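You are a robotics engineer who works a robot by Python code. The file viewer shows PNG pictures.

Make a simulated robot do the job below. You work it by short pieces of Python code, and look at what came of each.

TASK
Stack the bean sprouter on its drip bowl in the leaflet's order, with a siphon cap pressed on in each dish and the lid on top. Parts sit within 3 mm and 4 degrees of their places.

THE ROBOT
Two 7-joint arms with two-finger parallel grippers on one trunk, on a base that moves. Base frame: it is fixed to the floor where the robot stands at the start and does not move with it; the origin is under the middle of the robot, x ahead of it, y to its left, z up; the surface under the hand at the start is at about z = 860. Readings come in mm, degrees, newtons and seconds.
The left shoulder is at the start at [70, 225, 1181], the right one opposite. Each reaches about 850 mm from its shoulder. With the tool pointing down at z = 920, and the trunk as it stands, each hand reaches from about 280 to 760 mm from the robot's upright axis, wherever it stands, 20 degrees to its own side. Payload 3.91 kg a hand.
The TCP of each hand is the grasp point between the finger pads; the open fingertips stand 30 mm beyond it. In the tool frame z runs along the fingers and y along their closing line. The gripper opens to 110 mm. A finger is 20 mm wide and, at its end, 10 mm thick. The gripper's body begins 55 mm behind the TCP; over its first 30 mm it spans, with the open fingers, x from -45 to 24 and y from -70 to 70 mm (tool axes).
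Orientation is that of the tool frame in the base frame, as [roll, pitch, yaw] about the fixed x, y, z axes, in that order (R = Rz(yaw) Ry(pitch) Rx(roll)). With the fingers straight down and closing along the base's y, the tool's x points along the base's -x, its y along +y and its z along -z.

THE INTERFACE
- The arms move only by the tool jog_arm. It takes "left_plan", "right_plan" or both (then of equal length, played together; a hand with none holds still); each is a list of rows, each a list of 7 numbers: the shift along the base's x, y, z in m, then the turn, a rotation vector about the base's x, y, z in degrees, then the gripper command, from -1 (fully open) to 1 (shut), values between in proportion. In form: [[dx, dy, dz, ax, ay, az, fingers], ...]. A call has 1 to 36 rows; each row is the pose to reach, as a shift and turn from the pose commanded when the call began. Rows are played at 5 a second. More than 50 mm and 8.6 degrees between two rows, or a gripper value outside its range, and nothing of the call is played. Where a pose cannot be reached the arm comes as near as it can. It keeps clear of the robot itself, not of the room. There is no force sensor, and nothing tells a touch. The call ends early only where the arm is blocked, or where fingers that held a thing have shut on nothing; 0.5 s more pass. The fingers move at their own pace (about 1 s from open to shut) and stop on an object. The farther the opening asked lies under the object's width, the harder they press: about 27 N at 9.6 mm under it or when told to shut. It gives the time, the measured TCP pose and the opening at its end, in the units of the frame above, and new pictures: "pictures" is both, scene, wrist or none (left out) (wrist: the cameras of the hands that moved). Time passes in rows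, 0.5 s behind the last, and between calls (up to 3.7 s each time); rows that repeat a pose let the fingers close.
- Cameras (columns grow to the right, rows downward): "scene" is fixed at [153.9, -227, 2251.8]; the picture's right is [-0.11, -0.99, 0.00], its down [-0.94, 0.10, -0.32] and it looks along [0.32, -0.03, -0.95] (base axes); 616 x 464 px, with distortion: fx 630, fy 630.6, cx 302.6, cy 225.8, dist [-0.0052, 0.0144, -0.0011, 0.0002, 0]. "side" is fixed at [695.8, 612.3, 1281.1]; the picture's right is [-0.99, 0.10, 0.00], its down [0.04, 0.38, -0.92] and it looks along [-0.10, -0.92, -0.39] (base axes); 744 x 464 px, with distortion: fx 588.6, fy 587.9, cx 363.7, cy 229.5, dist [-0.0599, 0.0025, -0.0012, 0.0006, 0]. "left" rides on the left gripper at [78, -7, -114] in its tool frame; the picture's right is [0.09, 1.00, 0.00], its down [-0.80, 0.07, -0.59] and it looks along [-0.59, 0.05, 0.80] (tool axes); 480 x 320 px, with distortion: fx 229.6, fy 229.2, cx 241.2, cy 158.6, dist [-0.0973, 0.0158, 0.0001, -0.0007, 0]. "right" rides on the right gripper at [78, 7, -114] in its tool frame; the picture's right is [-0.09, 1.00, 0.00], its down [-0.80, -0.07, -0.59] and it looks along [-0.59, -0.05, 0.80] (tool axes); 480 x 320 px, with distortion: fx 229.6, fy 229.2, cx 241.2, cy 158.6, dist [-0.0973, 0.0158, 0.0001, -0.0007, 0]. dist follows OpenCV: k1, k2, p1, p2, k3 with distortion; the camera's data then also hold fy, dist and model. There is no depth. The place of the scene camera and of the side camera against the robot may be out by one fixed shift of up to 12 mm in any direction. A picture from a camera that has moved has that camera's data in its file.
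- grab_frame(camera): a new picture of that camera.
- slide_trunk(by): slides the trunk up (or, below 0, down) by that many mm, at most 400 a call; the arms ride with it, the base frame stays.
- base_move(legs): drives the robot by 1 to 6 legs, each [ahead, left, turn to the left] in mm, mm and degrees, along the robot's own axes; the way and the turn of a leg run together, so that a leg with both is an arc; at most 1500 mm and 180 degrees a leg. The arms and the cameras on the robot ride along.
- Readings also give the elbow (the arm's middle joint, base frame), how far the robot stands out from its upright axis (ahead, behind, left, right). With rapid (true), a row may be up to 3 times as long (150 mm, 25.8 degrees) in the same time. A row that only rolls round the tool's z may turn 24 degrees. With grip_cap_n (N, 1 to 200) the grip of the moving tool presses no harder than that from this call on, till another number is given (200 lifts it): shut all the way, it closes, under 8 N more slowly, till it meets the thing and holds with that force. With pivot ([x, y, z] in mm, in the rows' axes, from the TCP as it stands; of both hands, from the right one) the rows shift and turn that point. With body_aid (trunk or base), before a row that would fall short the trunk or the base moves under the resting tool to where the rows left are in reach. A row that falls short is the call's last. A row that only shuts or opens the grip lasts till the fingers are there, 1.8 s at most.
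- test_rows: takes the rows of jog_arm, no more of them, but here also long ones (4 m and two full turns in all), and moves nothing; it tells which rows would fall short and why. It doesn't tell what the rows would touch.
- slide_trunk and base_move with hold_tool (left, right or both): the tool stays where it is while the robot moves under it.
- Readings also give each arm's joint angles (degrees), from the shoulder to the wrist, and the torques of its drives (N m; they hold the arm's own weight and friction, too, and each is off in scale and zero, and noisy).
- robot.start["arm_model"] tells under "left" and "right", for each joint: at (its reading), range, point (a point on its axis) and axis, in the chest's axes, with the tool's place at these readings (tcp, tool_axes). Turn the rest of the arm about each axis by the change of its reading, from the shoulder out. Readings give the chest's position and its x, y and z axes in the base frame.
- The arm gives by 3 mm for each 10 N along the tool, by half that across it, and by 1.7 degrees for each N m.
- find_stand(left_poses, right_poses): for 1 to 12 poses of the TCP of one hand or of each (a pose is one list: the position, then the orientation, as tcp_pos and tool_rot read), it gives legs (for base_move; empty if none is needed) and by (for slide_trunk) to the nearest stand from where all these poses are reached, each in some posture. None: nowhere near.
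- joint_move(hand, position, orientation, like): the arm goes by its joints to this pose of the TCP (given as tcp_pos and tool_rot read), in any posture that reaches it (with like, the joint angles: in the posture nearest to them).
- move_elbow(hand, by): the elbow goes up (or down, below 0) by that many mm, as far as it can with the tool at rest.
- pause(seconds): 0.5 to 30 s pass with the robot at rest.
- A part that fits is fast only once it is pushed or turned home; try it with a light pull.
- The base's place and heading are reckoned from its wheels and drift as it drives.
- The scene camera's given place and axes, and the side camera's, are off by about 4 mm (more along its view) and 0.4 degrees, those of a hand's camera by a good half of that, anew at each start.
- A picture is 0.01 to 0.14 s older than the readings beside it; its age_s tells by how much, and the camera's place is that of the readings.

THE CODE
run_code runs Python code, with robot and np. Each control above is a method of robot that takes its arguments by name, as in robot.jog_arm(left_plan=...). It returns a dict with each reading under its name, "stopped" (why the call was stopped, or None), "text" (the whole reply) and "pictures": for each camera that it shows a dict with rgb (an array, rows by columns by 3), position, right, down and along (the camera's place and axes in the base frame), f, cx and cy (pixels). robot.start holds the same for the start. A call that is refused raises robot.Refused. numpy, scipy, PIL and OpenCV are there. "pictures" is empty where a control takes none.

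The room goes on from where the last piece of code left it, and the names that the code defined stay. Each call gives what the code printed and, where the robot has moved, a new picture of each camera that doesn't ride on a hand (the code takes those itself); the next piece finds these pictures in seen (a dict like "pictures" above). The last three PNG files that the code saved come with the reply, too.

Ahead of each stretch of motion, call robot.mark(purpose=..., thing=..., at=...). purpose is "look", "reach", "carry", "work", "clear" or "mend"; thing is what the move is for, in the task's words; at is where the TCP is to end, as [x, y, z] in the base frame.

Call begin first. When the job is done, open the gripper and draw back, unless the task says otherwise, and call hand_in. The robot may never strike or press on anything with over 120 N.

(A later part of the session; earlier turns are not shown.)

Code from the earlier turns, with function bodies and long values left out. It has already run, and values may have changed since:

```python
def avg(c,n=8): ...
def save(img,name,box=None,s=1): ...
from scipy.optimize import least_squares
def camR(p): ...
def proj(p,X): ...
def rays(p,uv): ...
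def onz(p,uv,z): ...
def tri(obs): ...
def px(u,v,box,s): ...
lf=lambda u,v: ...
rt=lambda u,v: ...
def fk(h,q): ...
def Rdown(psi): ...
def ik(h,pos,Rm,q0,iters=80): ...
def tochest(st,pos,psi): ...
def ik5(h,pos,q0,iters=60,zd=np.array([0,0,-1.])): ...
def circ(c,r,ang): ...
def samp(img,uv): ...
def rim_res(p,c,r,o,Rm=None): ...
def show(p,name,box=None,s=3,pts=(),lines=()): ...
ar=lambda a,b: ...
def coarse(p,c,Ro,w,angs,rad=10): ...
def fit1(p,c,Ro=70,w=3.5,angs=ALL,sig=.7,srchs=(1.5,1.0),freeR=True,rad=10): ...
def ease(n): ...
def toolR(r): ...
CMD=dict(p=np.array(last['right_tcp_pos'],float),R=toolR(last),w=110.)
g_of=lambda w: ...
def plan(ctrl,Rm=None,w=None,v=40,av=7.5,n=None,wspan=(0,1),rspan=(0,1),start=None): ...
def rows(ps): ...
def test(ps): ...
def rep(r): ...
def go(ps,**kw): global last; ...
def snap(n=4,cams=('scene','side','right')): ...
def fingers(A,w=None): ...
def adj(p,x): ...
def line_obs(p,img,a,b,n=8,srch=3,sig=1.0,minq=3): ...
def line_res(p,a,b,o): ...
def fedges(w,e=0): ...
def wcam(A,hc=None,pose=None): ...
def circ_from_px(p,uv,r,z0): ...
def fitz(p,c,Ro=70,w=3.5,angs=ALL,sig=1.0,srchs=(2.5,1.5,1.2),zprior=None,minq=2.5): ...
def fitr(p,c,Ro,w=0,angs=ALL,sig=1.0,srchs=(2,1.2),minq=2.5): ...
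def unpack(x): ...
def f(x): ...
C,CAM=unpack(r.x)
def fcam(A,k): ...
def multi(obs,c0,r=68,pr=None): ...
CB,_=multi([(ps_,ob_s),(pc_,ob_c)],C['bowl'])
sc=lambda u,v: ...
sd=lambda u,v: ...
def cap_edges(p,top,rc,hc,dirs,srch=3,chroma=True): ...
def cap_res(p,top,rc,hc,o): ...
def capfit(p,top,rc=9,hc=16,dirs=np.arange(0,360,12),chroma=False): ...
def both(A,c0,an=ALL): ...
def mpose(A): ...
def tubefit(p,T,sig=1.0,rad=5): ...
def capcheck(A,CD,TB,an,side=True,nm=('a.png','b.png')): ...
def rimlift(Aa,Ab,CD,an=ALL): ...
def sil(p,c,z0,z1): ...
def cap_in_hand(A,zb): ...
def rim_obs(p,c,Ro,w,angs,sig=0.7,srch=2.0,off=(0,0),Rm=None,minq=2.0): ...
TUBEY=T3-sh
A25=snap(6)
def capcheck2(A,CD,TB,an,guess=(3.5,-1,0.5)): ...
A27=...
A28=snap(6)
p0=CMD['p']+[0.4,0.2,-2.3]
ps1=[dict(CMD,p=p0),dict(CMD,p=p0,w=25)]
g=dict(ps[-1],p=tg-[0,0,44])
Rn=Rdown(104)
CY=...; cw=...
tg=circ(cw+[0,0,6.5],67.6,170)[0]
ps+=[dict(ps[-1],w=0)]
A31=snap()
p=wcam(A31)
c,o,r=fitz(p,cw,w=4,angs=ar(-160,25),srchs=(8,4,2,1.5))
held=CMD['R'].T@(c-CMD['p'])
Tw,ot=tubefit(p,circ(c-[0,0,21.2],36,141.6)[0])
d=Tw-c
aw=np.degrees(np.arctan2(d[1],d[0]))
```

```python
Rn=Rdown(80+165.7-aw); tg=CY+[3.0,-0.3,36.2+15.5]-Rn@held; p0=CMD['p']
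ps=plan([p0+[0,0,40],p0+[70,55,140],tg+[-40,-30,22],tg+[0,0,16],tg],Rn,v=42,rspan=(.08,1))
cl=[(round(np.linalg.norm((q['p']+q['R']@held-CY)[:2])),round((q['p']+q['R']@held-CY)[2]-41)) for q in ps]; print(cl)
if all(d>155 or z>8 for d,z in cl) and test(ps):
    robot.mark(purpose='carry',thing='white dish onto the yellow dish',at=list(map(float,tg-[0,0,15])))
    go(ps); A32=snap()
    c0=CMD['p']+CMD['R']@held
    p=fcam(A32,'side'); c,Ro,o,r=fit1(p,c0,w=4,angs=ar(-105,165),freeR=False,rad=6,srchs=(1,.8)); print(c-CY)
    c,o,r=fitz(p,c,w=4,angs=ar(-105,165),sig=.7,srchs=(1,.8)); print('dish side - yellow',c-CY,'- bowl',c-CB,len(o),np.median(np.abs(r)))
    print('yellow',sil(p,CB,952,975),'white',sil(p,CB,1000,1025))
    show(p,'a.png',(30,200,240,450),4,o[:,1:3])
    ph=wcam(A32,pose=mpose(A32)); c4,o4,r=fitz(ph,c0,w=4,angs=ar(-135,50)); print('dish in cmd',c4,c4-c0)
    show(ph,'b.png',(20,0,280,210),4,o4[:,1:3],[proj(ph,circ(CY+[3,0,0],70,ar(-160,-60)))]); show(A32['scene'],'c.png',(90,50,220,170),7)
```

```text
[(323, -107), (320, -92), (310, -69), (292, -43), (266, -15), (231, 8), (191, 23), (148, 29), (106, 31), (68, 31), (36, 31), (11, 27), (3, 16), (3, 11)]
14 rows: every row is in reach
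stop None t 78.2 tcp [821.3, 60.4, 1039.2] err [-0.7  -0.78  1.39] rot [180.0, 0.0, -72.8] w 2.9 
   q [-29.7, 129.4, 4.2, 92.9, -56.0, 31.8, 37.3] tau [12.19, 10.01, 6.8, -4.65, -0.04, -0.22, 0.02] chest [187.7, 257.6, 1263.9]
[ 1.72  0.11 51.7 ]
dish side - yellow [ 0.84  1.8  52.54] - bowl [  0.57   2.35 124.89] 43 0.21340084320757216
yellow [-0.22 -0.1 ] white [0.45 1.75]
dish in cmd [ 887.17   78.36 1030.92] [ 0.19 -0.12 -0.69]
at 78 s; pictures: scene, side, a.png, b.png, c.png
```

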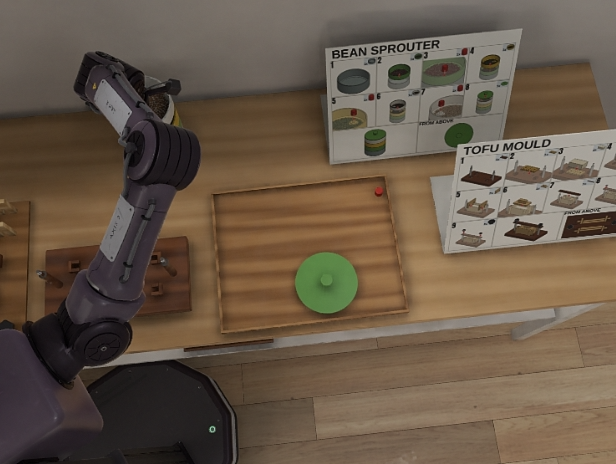

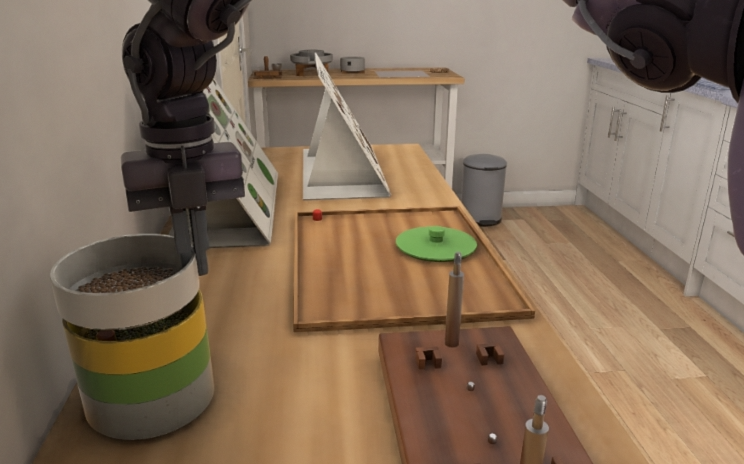

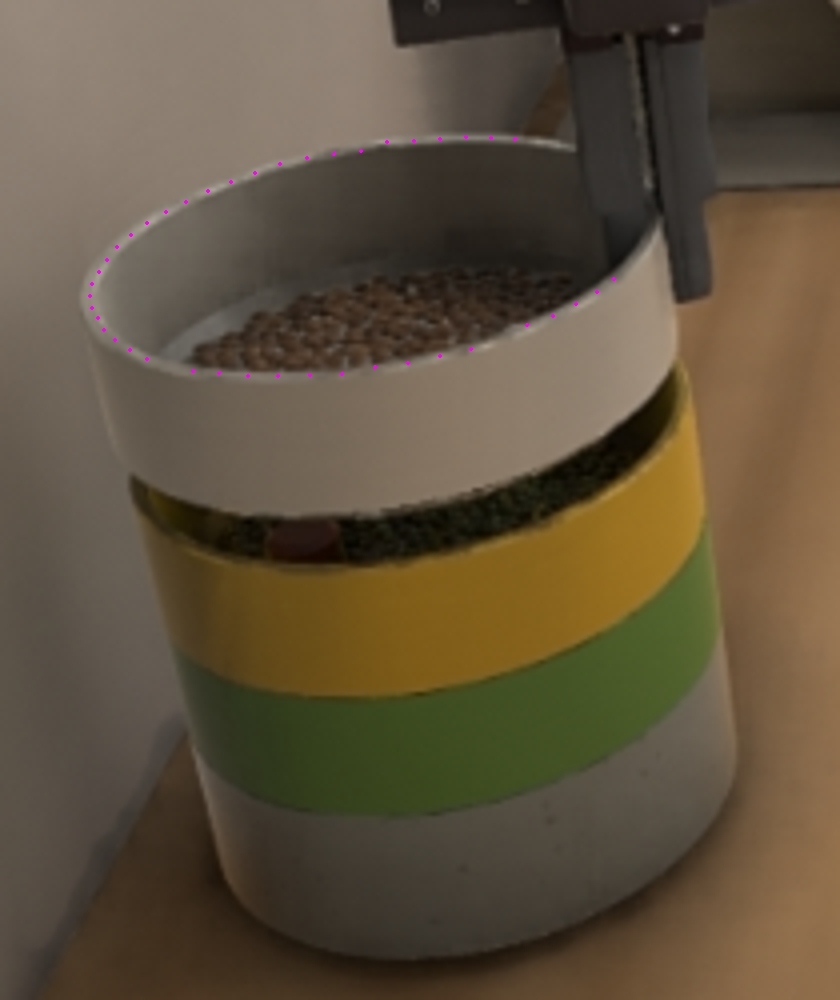

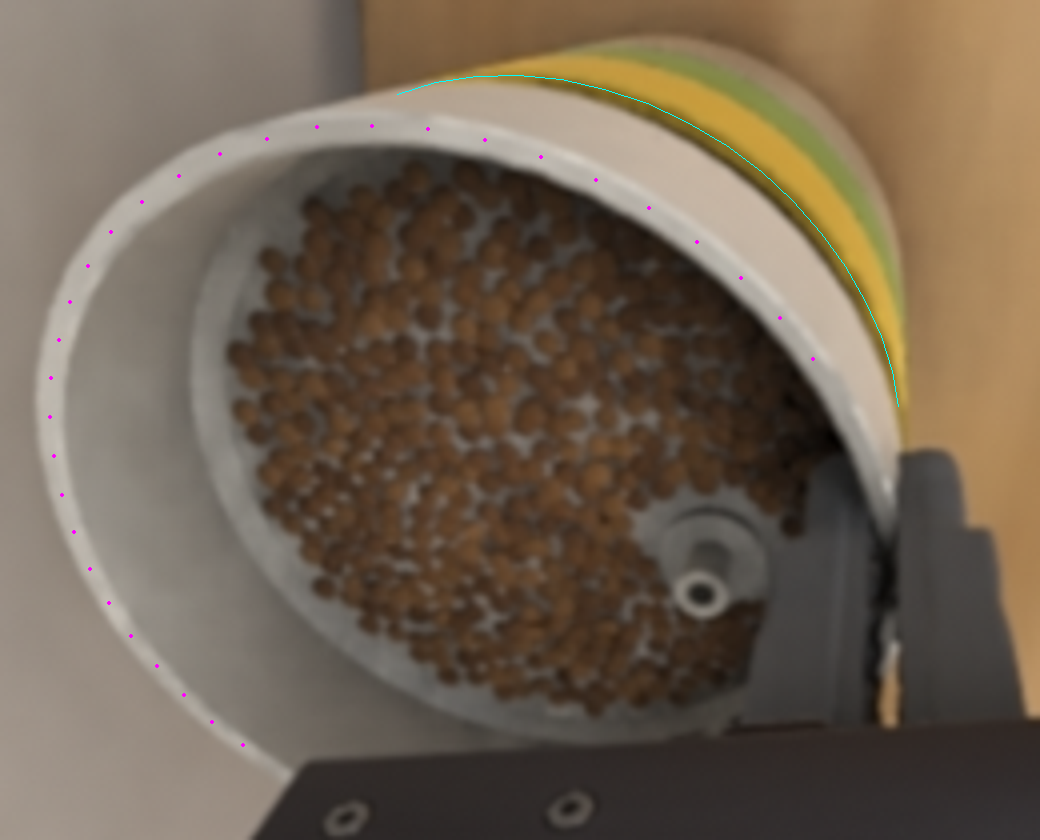

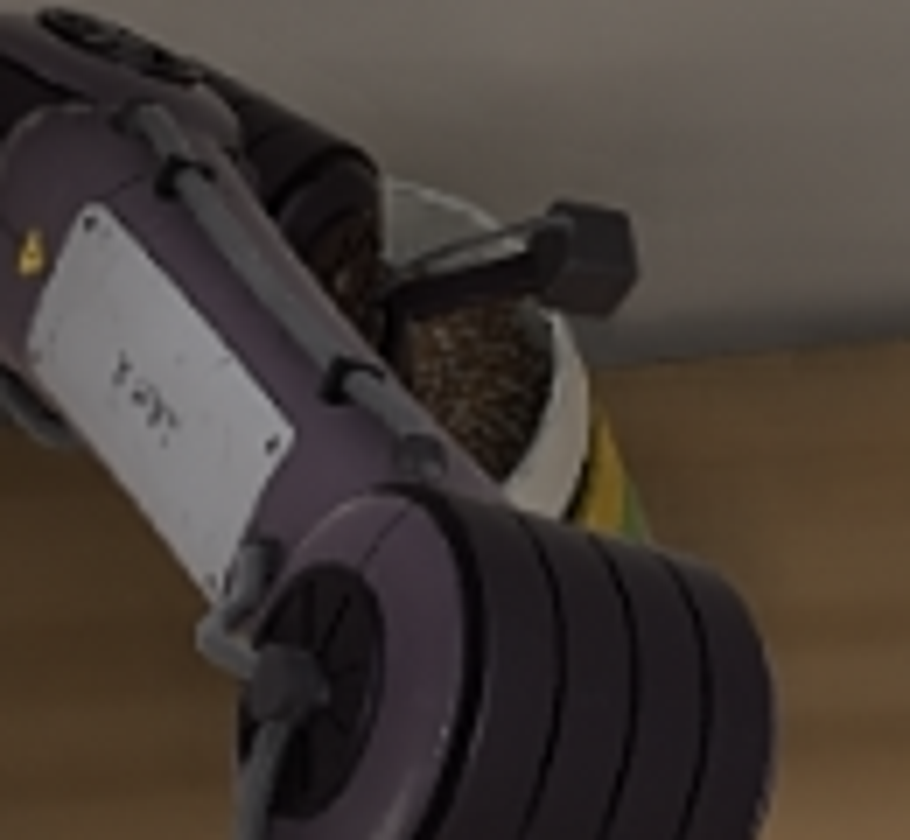

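```python
p2=fcam(A32,'scene'); o2=rim_obs(p2,c,70,4,np.r_[-50:-12:4,-135:-95:4.],.7,1.2,minq=1); c2,m=multi([(p,o)]+[(p2,o2)]*2,c); print('both - yellow',c2-CY,len(o2),m,rim_res(p2,c2,68,o2))
for dz in(0,-36.2,-72.4):
    cc=CY+[2,0,dz-0.7]; o3=rim_obs(ph,cc,70,0,np.arange(-140,-65,4.),1,2)
    s=least_squares(lambda x:rim_res(ph,np.r_[x,cc[2]],70,o3),cc[:2],loss='soft_l1',f_scale=.2); print('dish - lower',dz,c4[:2]-s.x,len(o3),np.median(np.abs(s.fun)))
cc=c4-[0,0,36]; o3=rim_obs(ph,cc,70,0,np.arange(-140,-65,4.),1,1.5); s=least_squares(lambda x:rim_res(ph,np.r_[x,cc[2]],70,o3),cc[:2],loss='soft_l1',f_scale=.2); print('own bottom',c4[:2]-s.x)
```

```text
both - yellow [ 1.31  1.21 52.24] 20 0.15425574965675545 [ 0.17 -0.25 -0.02 -0.14 -0.17  0.01  0.08 -0.04 -0.42 -0.24  0.79  0.12  0.14  0.12  0.05 -0.12 -0.1   0.12  0.05 -0.03]
dish - lower 0 [0.82 0.04] 19 0.11346828321762592
dish - lower -36.2 [0.6  0.63] 18 0.09219428916298297
dish - lower -72.4 [0.91 0.53] 17 0.11265083265713019
own bottom [-0.47 -0.06]
at 78 s; pictures: none, as the robot has not moved
```

```python
p0=CMD['p']; d=np.array([-1.0,-0.9,0]); tg=p0+d+[0,0,-16.1]
go(plan([p0+d+[0,0,-3],tg],n=4)); A33=snap()
p=fcam(A33,'side'); c,Ro,o,r=fit1(p,CY+[0,0,36.2],w=4,angs=ar(-105,165),freeR=False,rad=4,srchs=(1,.8)); print(c-CY,c-CB)
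print('green',sil(p,CB,913,938),'yellow',sil(p,CB,952,975),'white',sil(p,CB,986,1010))
show(p,'a.png',(30,200,240,450),4,o[:,1:3]); show(A33['right'],'b.png',(20,0,280,210),4)
```

```text
stop None t 79.3 tcp [820.1, 59.1, 1023.4] err [-0.9  -1.18  1.69] rot [-179.9, 0.2, -72.8] w 2.9 
   q [-31.6, 128.2, 4.3, 92.9, -54.4, 30.1, 37.6] tau [10.72, 9.67, 6.45, -4.33, -0.04, -0.16, 0.01] chest [187.3, 257.7, 1264.0]
[ 0.23 -0.16 36.2 ] [ -0.04   0.38 108.54]
green [-0.56  1.86] yellow [-0.36 -0.1 ] white [-0.94  0.53]
at 79 s; pictures: scene, side, a.png, b.png
```

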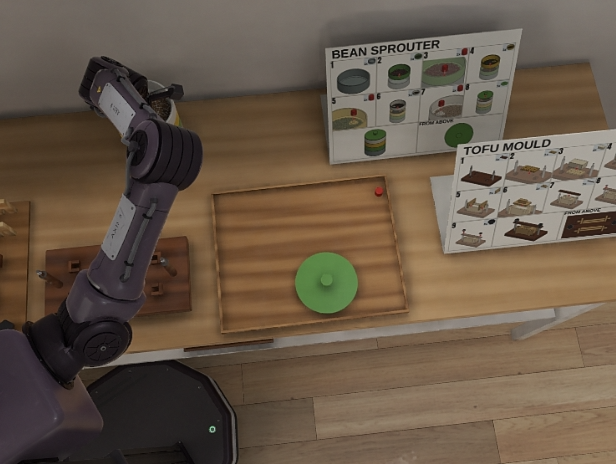

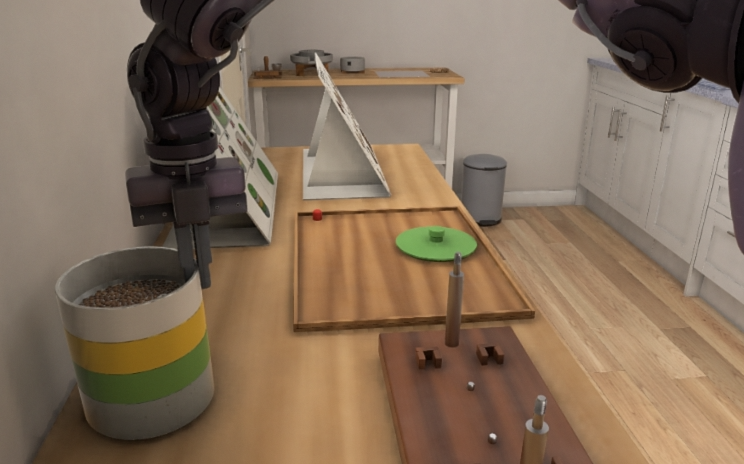

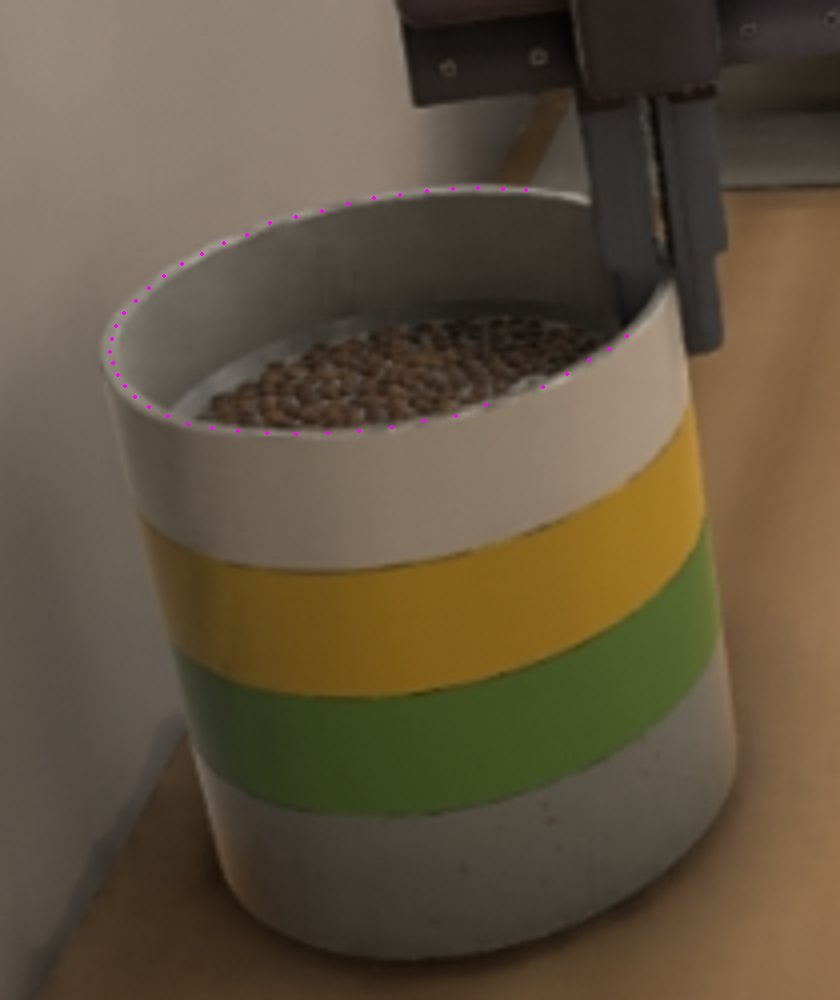

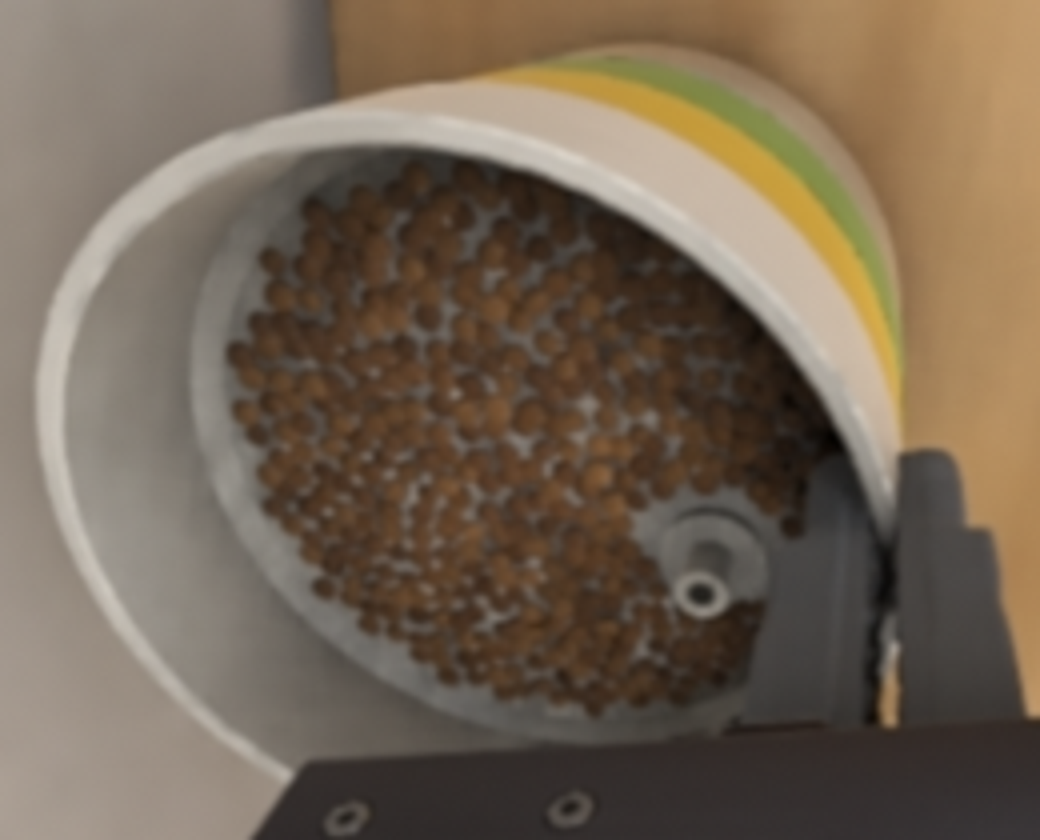

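```python
ps1=[dict(CMD,w=24)]; p0=CMD['p']
for mid in([-20,110],[-80,110]):
  for z in(985,960,935,901):
    tg=np.array([692.2,-442.6,z])
    ps=plan([p0+[0,0,40],p0+[-15,-25,48],np.r_[tg[:2]+mid,max(z+25,990)],tg+[0,0,15],tg],100,28,v=48,start=ps1[-1],rspan=(.1,1),wspan=(.2,.3)); print(mid,z); test(ps1+ps)
```

```text
[-20, 110] 985
19 rows: every row is in reach
[-20, 110] 960
20 rows: every row is in reach
[-20, 110] 935
20 rows: every row is in reach
[-20, 110] 901
20 rows: right hand would fall short: row 19, 20 (row 19: joint 1 at its end (1 is at the shoulder); short by 8.0 mm and 0.0 degrees; another posture of the arm reaches the last pose; with body_aid the robot looks for a place from which the rows are in reach)
[-80, 110] 985
20 rows: every row is in reach
[-80, 110] 960
21 rows: every row is in reach
[-80, 110] 935
21 rows: every row is in reach
[-80, 110] 901
21 rows: right hand would fall short: row 20, 21 (row 20: joint 1 at its end (1 is at the shoulder); short by 7.0 mm and 0.0 degrees; another posture of the arm reaches the last pose; with body_aid the robot looks for a place from which the rows are in reach)
at 79 s; pictures: scene, side
```

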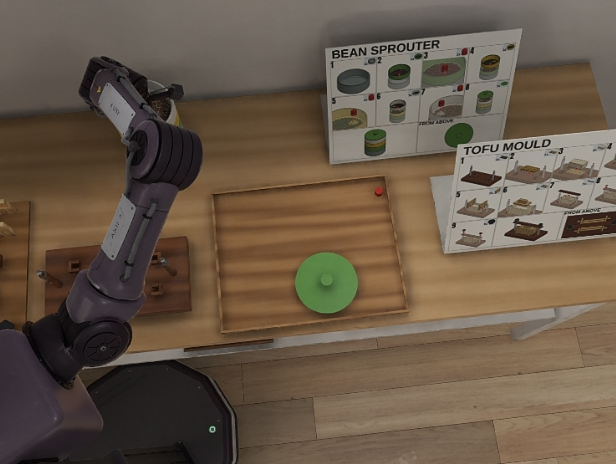

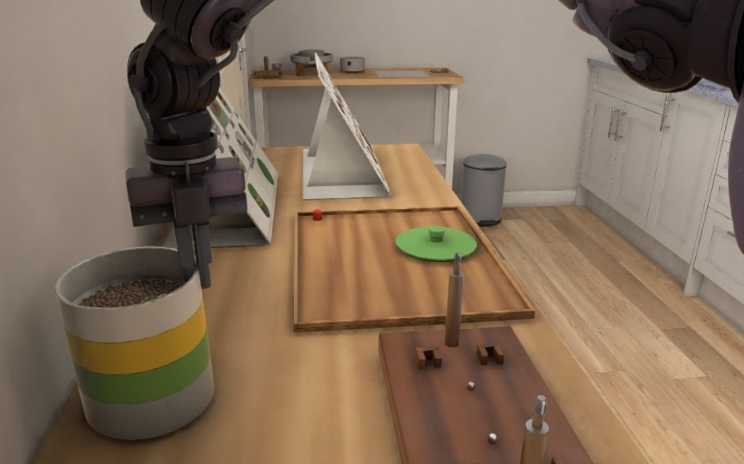

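```python
tg=np.array([692.2,-442.6,950])
ps=plan([p0+[0,0,40],p0+[-15,-25,48],np.r_[tg[:2]+[-30,110],995],tg+[0,0,15],tg],96,28,v=48,start=ps1[-1],rspan=(.1,1),wspan=(.2,.3))
if test(ps1+ps):
    robot.mark(purpose='clear',thing='white dish',at=list(map(float,p0))); go(ps1)
    A34=snap()
    robot.mark(purpose='reach',thing='siphon cap',at=list(map(float,tg-[0,0,49])))
    go(ps); A35=snap(6); p=wcam(A35,pose=mpose(A35))
    for z in(880,882):
        top,rc,hc,o,m=capfit(p,(692,-442,z)); print(top,rc,hc,m)
    show(p,'a.png',None,2.5,o[:,:2]); show(A35['side'],'b.png',(250,110,400,240),6)
    CW=both(A35,CY+[0,0,36.2])
```

```text
20 rows: every row is in reach
stop None t 80.2 tcp [820.0, 58.3, 1022.1] err [-1.   -1.98  0.39] rot [-180.0, 0.2, -72.8] w 23.8 
   q [-31.7, 128.2, 4.3, 93.0, -54.3, 30.0, 37.7] tau [11.62, 9.63, 6.7, -4.09, -0.12, -0.16, -0.01] chest [187.6, 257.7, 1263.9]
stop None t 85.1 tcp [689.5, -442.8, 950.4] err [-2.7 -0.2  0.4] rot [-179.8, -0.1, -83.9] w 27.9 
   q [-20.7, 95.9, -58.6, 29.7, -24.0, 63.6, 4.5] tau [1.08, 20.58, 1.34, -7.9, -0.08, -0.09, 0.0] chest [185.7, 256.4, 1262.1]
[ 694.41 -444.88  880.  ] 8.796136901132813 17.209943052469264 0.09347691673957748
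[ 694.39 -445.68  882.  ] 8.693319525603018 17.102128144533907 0.0792521908628192
rim-bowl [  0.12  -0.33 108.26] 59 58 0.09 tilt [-0.01  0.09]
at 85 s; pictures: scene, side, a.png, b.png
```

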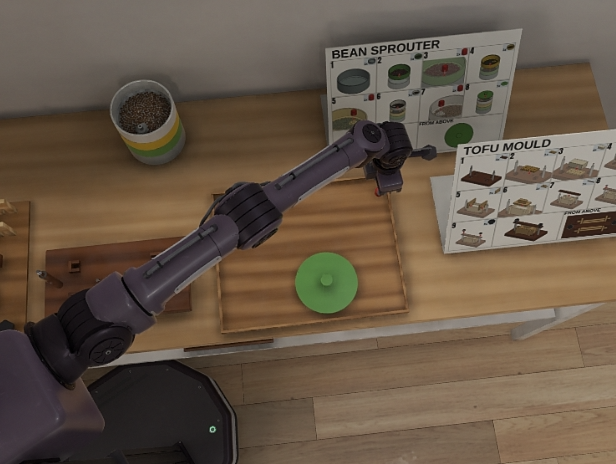

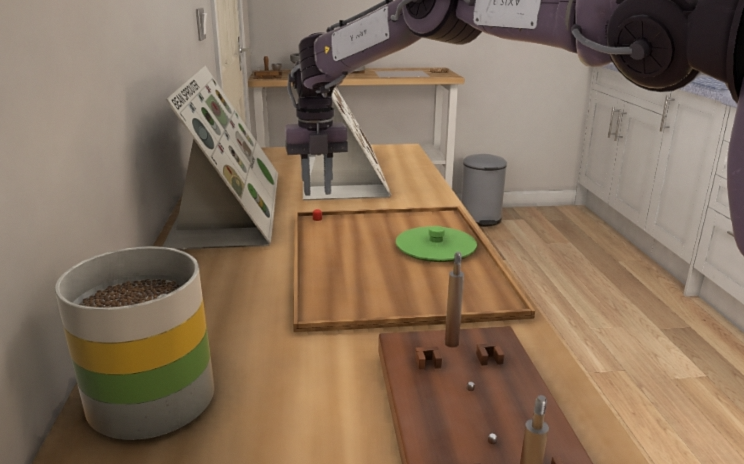

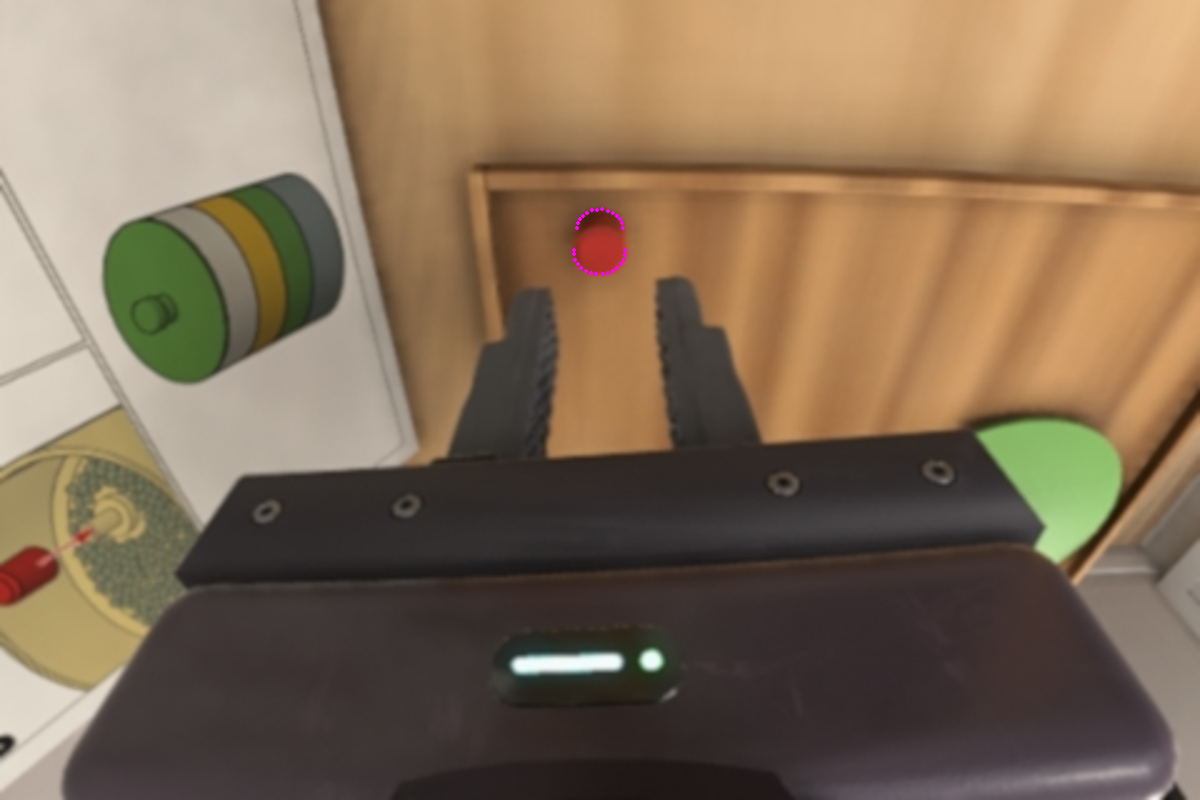

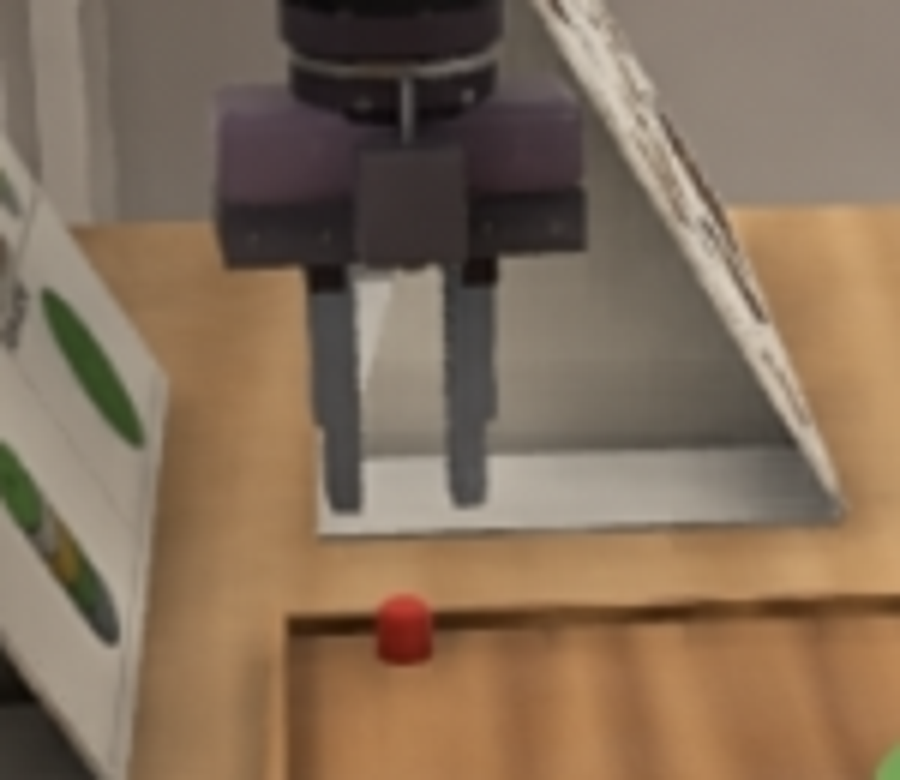

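```python
last=robot.slide_trunk(by=-49); CMD['p']=CMD['p']+[0,0,-49]; rep(last)
A36=snap(6); p=wcam(A36,pose=mpose(A36))
for z in(880,882):
    top,rc,hc,o,m=capfit(p,(694.4,-445,z)); print(top,rc,hc,m)
show(p,'a.png',(190,50,300,160),9,o[:,:2]); show(A36['side'],'b.png',(280,170,350,240),12)
```

```text
stop None t 86.3 tcp [689.3, -443.0, 901.8] err [-2.9 -0.4  0.8] rot [-179.8, -0.1, -83.9] w 27.9 
   q [-20.4, 95.9, -58.8, 29.7, -24.0, 63.7, 4.5] tau [1.16, 20.7, 1.22, -7.79, -0.08, -0.22, -0.03] chest [185.6, 255.6, 1213.0]
[ 694.58 -444.98  880.  ] 8.96022391003497 15.435231909141425 0.18915228536275208
[ 694.56 -446.08  882.  ] 8.834280429122312 15.177823250033565 0.18785599971718625
at 86 s; pictures: scene, side, a.png, b.png
```

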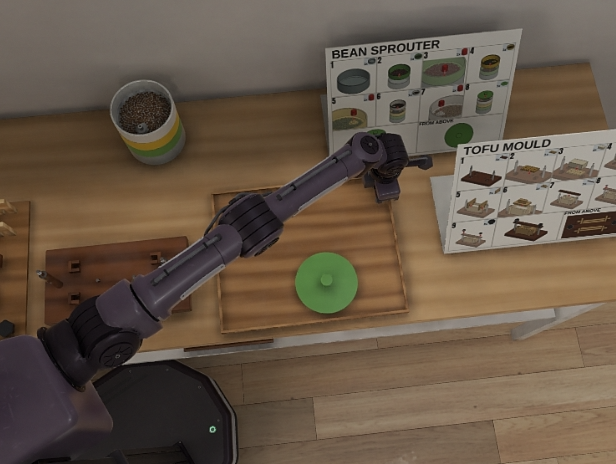

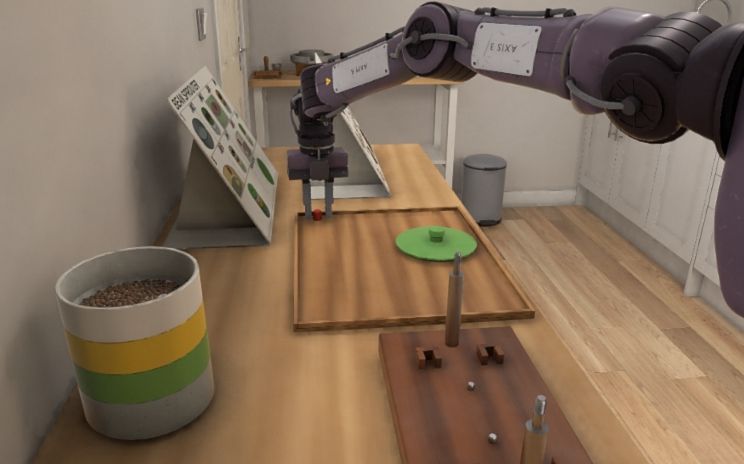

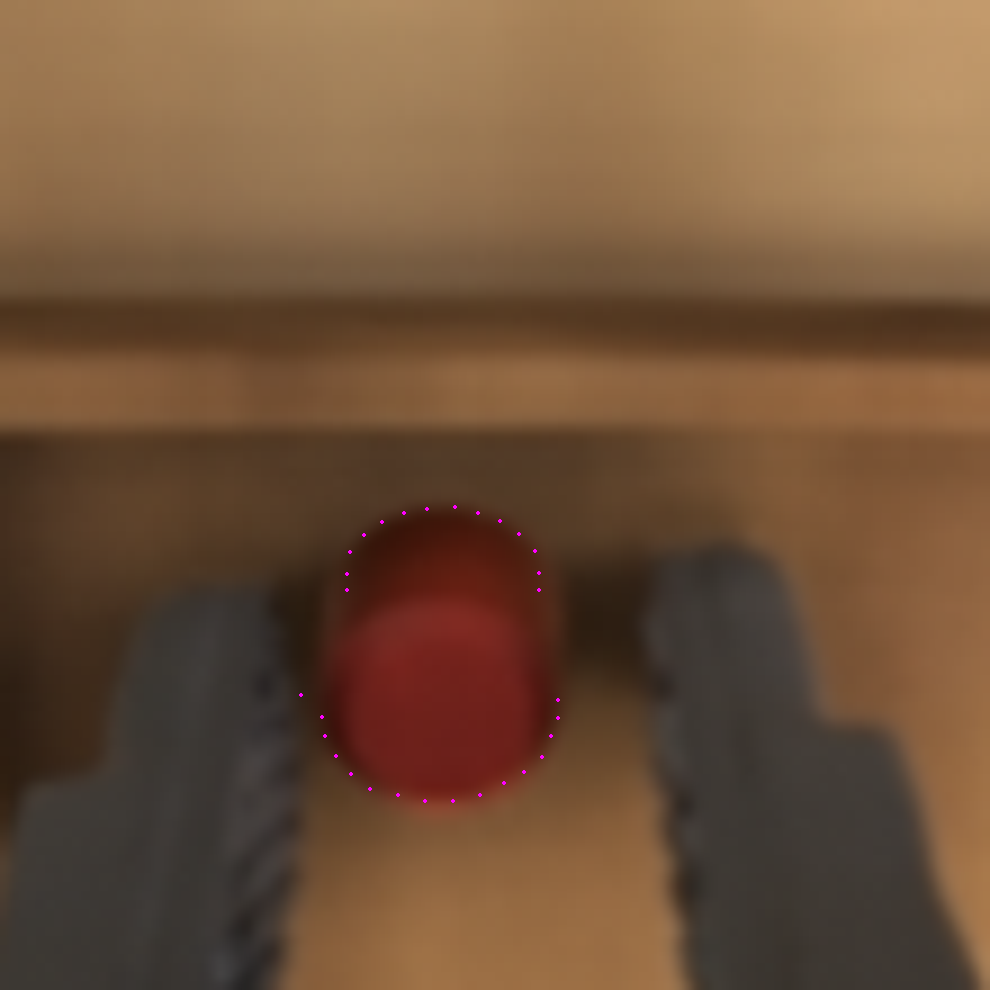

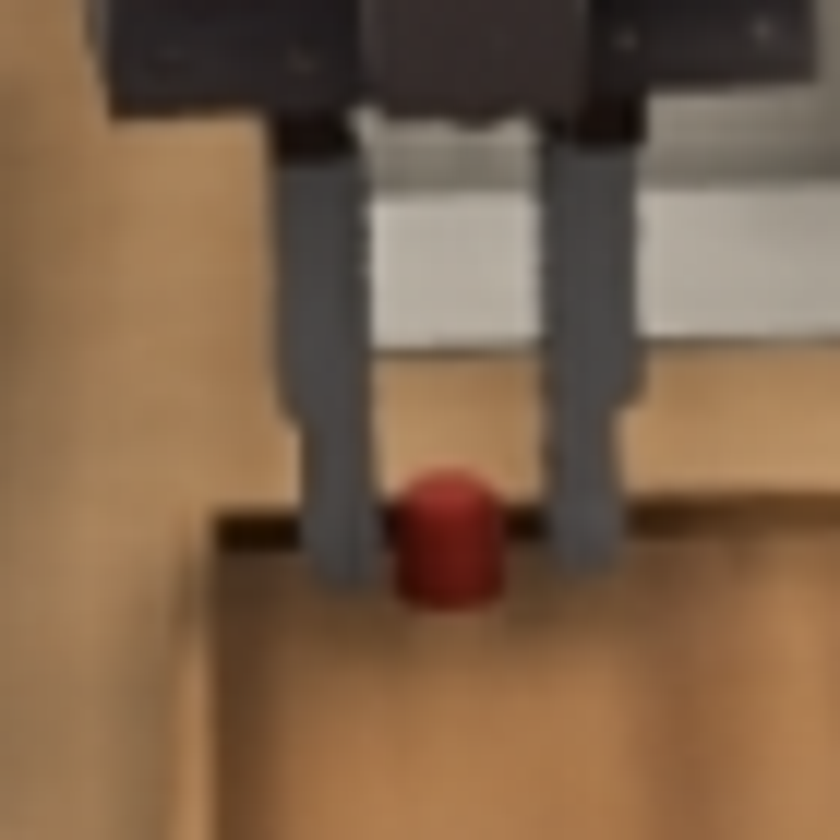

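```python
tg=CMD['p']+[2.3,-2.2,-0.8]; ps=[dict(CMD,p=tg),dict(CMD,p=tg,w=0)]
if test(ps):
    go(ps); A37=snap(6); print(cap_in_hand(A37,34.7))
    show(A37['right'],'a.png',(190,60,300,160),9); show(A37['side'],'b.png',(280,170,350,240),12)
    ph=wcam(A33,pose=mpose(A33)); cw6,o,r=fitz(ph,CW+[2,0,0],w=4,angs=ar(-135,50),srchs=(4,2,1.5)); Tw,ot=tubefit(ph,circ(cw6-[0,0,21.2],36,165.7)[0]); print(cw6-CW,Tw,Tw-cw6)
    capb=np.array([0.3,0,35.3]); p0=CMD['p']; Rn=Rdown(148)
    tg=Tw+[0,-.3,33]-Rn@capb
    ps=plan([p0+[0,0,35],p0+[-10,70,115],tg+[-60,-150,22],tg+[0,0,18],tg],Rn,v=48,rspan=(.15,1))
    print(np.array([q['p'] for q in ps]).round(0).tolist())
    e=ps[-1]; test(ps+[dict(e,p=tg-[0,0,55]),dict(e,p=tg+[0,0,10]),dict(e,p=np.array([650,-130,1030])),dict(e,p=np.array([488,-298,950])),dict(e,p=np.array([488,-298,906])),dict(e,p=np.array([500,-290,950])),dict(e,p=np.array([750,-50,1085])),dict(e,p=np.array([887,78,1080])),dict(e,p=np.array([887,78,1045]))])
```

```text
2 rows: every row is in reach
stop None t 87.4 tcp [690.6, -445.9, 900.6] err [-3.9 -1.1  0.4] rot [-180.0, 0.0, -84.2] w 17.1 
   q [-25.7, 95.5, -56.2, 28.7, -18.9, 64.9, 9.4] tau [1.55, 19.89, 1.08, -7.9, -0.12, -0.14, -0.02] chest [185.9, 255.6, 1213.1]
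(array([ 0.58, -0.02,  0.01]), np.float64(0.06085183736198019))
[ 1.66 -0.47 -0.72] [851.54  86.61 993.91] [-34.48   9.17 -21.2 ]
[[694.0, -445.0, 905.0], [694.0, -443.0, 918.0], [693.0, -436.0, 937.0], [691.0, -422.0, 961.0], [689.0, -399.0, 985.0], [694.0, -367.0, 1004.0], [703.0, -330.0, 1019.0], [715.0, -289.0, 1032.0], [729.0, -246.0, 1044.0], [744.0, -202.0, 1053.0], [759.0, -158.0, 1062.0], [774.0, -115.0, 1070.0], [789.0, -74.0, 1076.0], [803.0, -35.0, 1081.0], [817.0, 1.0, 1082.0], [829.0, 31.0, 1081.0], [839.0, 57.0, 1079.0], [847.0, 75.0, 1074.0], [851.0, 85.0, 1067.0], [851.0, 86.0, 1062.0]]
29 rows: right hand would fall short: row 24 (row 24: joint 2, 5 at its end (1 is at the shoulder); short by 29.0 mm and 0.0 degrees; another posture of the arm reaches the last pose; with body_aid the robot looks for a place from which the rows are in reach)
at 87 s; pictures: scene, side, a.png, b.png
```

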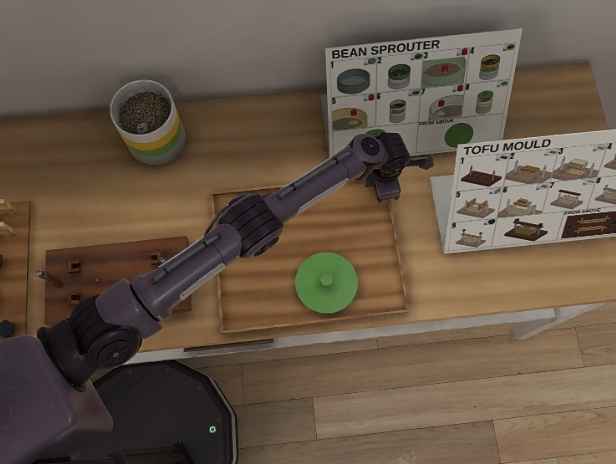

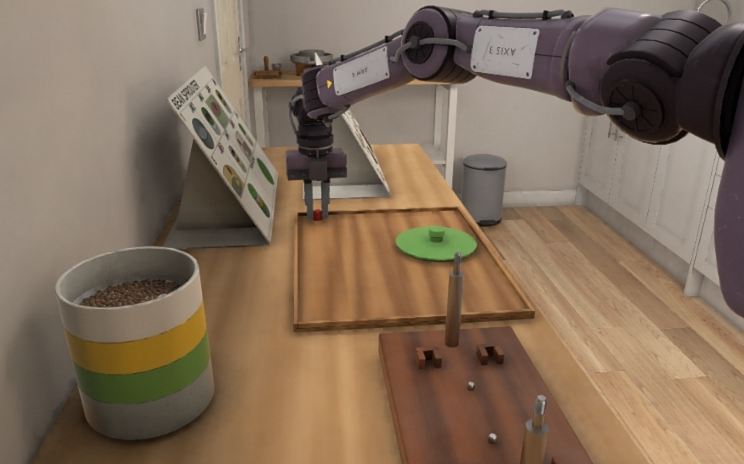

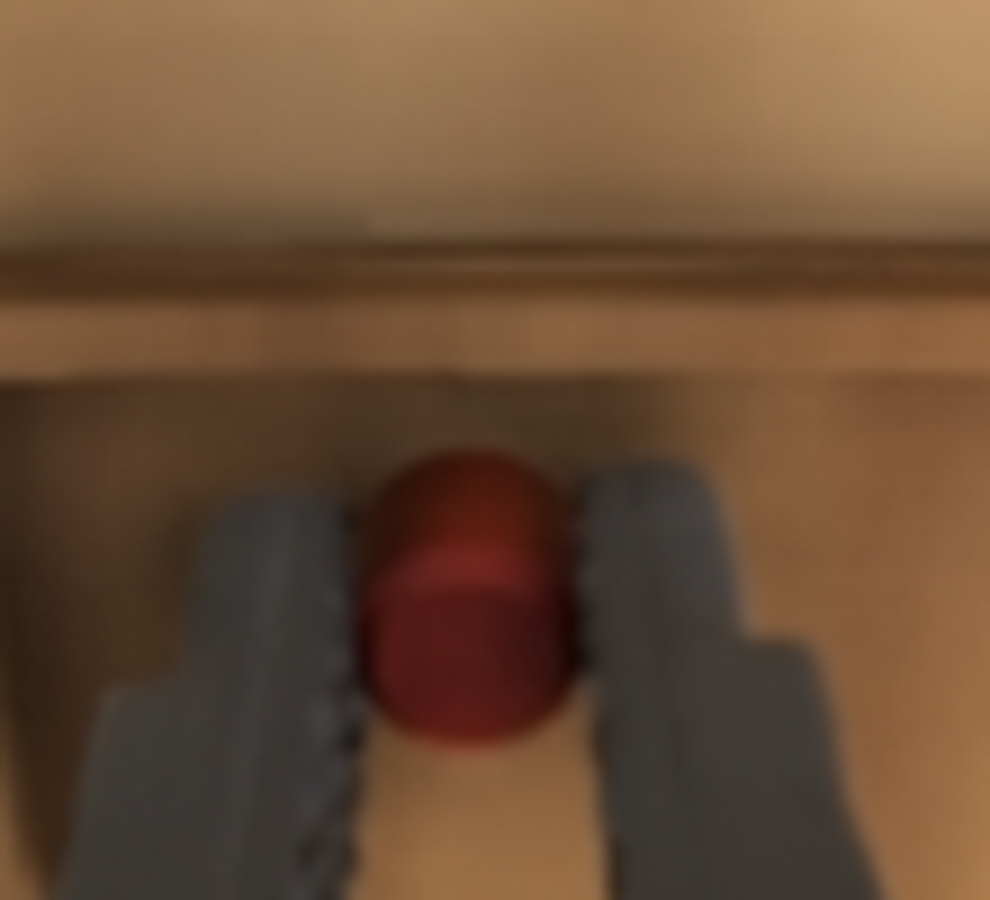

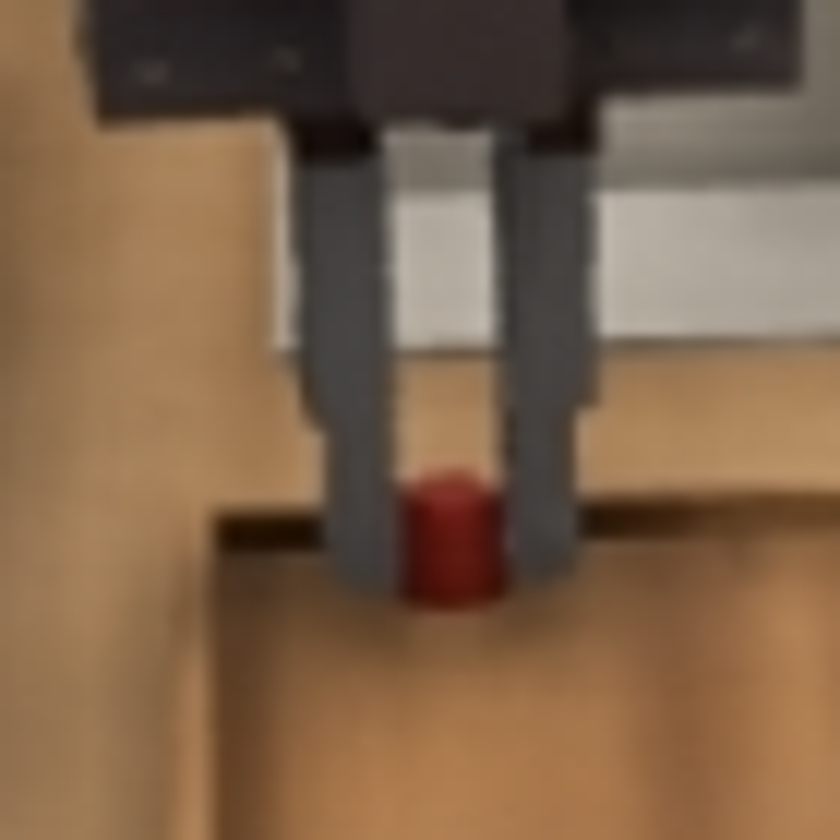

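```python
capb=np.array([0.1,0,35.3]); tg=Tw+[0,-.3,33.5]-Rn@capb
robot.mark(purpose='carry',thing='siphon cap onto the tube of the white dish',at=list(map(float,tg-[0,0,45])))
last=robot.slide_trunk(by=70); CMD['p']=CMD['p']+[0,0,70]; rep(last); p0=CMD['p']
ps=plan([p0+[0,70,55],tg+[-60,-150,22],tg+[0,0,18],tg],Rn,v=48,rspan=(.12,1))
if test(ps+[dict(ps[-1],p=tg-[0,0,55])]):
    go(ps); A38=snap(6)
    A=A38; ph=wcam(A,pose=mpose(A))
    c,o,r=fitz(ph,CW+[2,0,0],w=4,angs=ar(-160,120),srchs=(5,2,1.5)); sh=c-CW; print('rim in cmd',c,sh,len(o),np.median(np.abs(r)))
    pS=fcam(A,'side'); pS['position']=pS['position']+sh
    T1,ot=tubefit(ph,c+[-34.7,9.1,-21.4]); print('tube',T1,T1-c)
    print('cap bottom',A['cmd']['p']+A['R']@capb)
    show(ph,'a.png',None,2.5,np.r_[o[:,1:3],ot[:,1:3]]); show(pS,'b.png',(40,190,220,340),6)
```

```text
stop None t 88.8 tcp [690.8, -445.6, 968.9] err [-3.7 -0.8 -1.3] rot [179.9, 0.0, -84.2] w 17.1 
   q [-29.5, 95.0, -52.2, 27.9, -19.6, 65.0, 8.8] tau [1.44, 19.97, 0.77, -8.2, -0.09, -0.05, -0.01] chest [187.2, 255.8, 1284.3]
20 rows: every row is in reach
stop None t 93.6 tcp [848.7, 85.5, 1062.9] err [-2.75 -0.86  0.19] rot [-179.9, 0.0, -32.2] w 17.1 
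   q [-36.9, 135.8, 6.3, 86.8, -50.7, 36.9, 0.5] tau [12.7, 8.35, 5.82, -5.31, 0.0, -0.12, -0.03] chest [187.6, 257.1, 1284.5]
rim in cmd [ 888.6    76.85 1017.54] [ 4.25 -1.07  1.71] 29 0.13900348754076203
tube [854.24  85.94 996.14] [-34.36   9.09 -21.4 ]
cap bottom [ 851.57   86.36 1027.41]
at 94 s; pictures: scene, side, a.png, b.png
```

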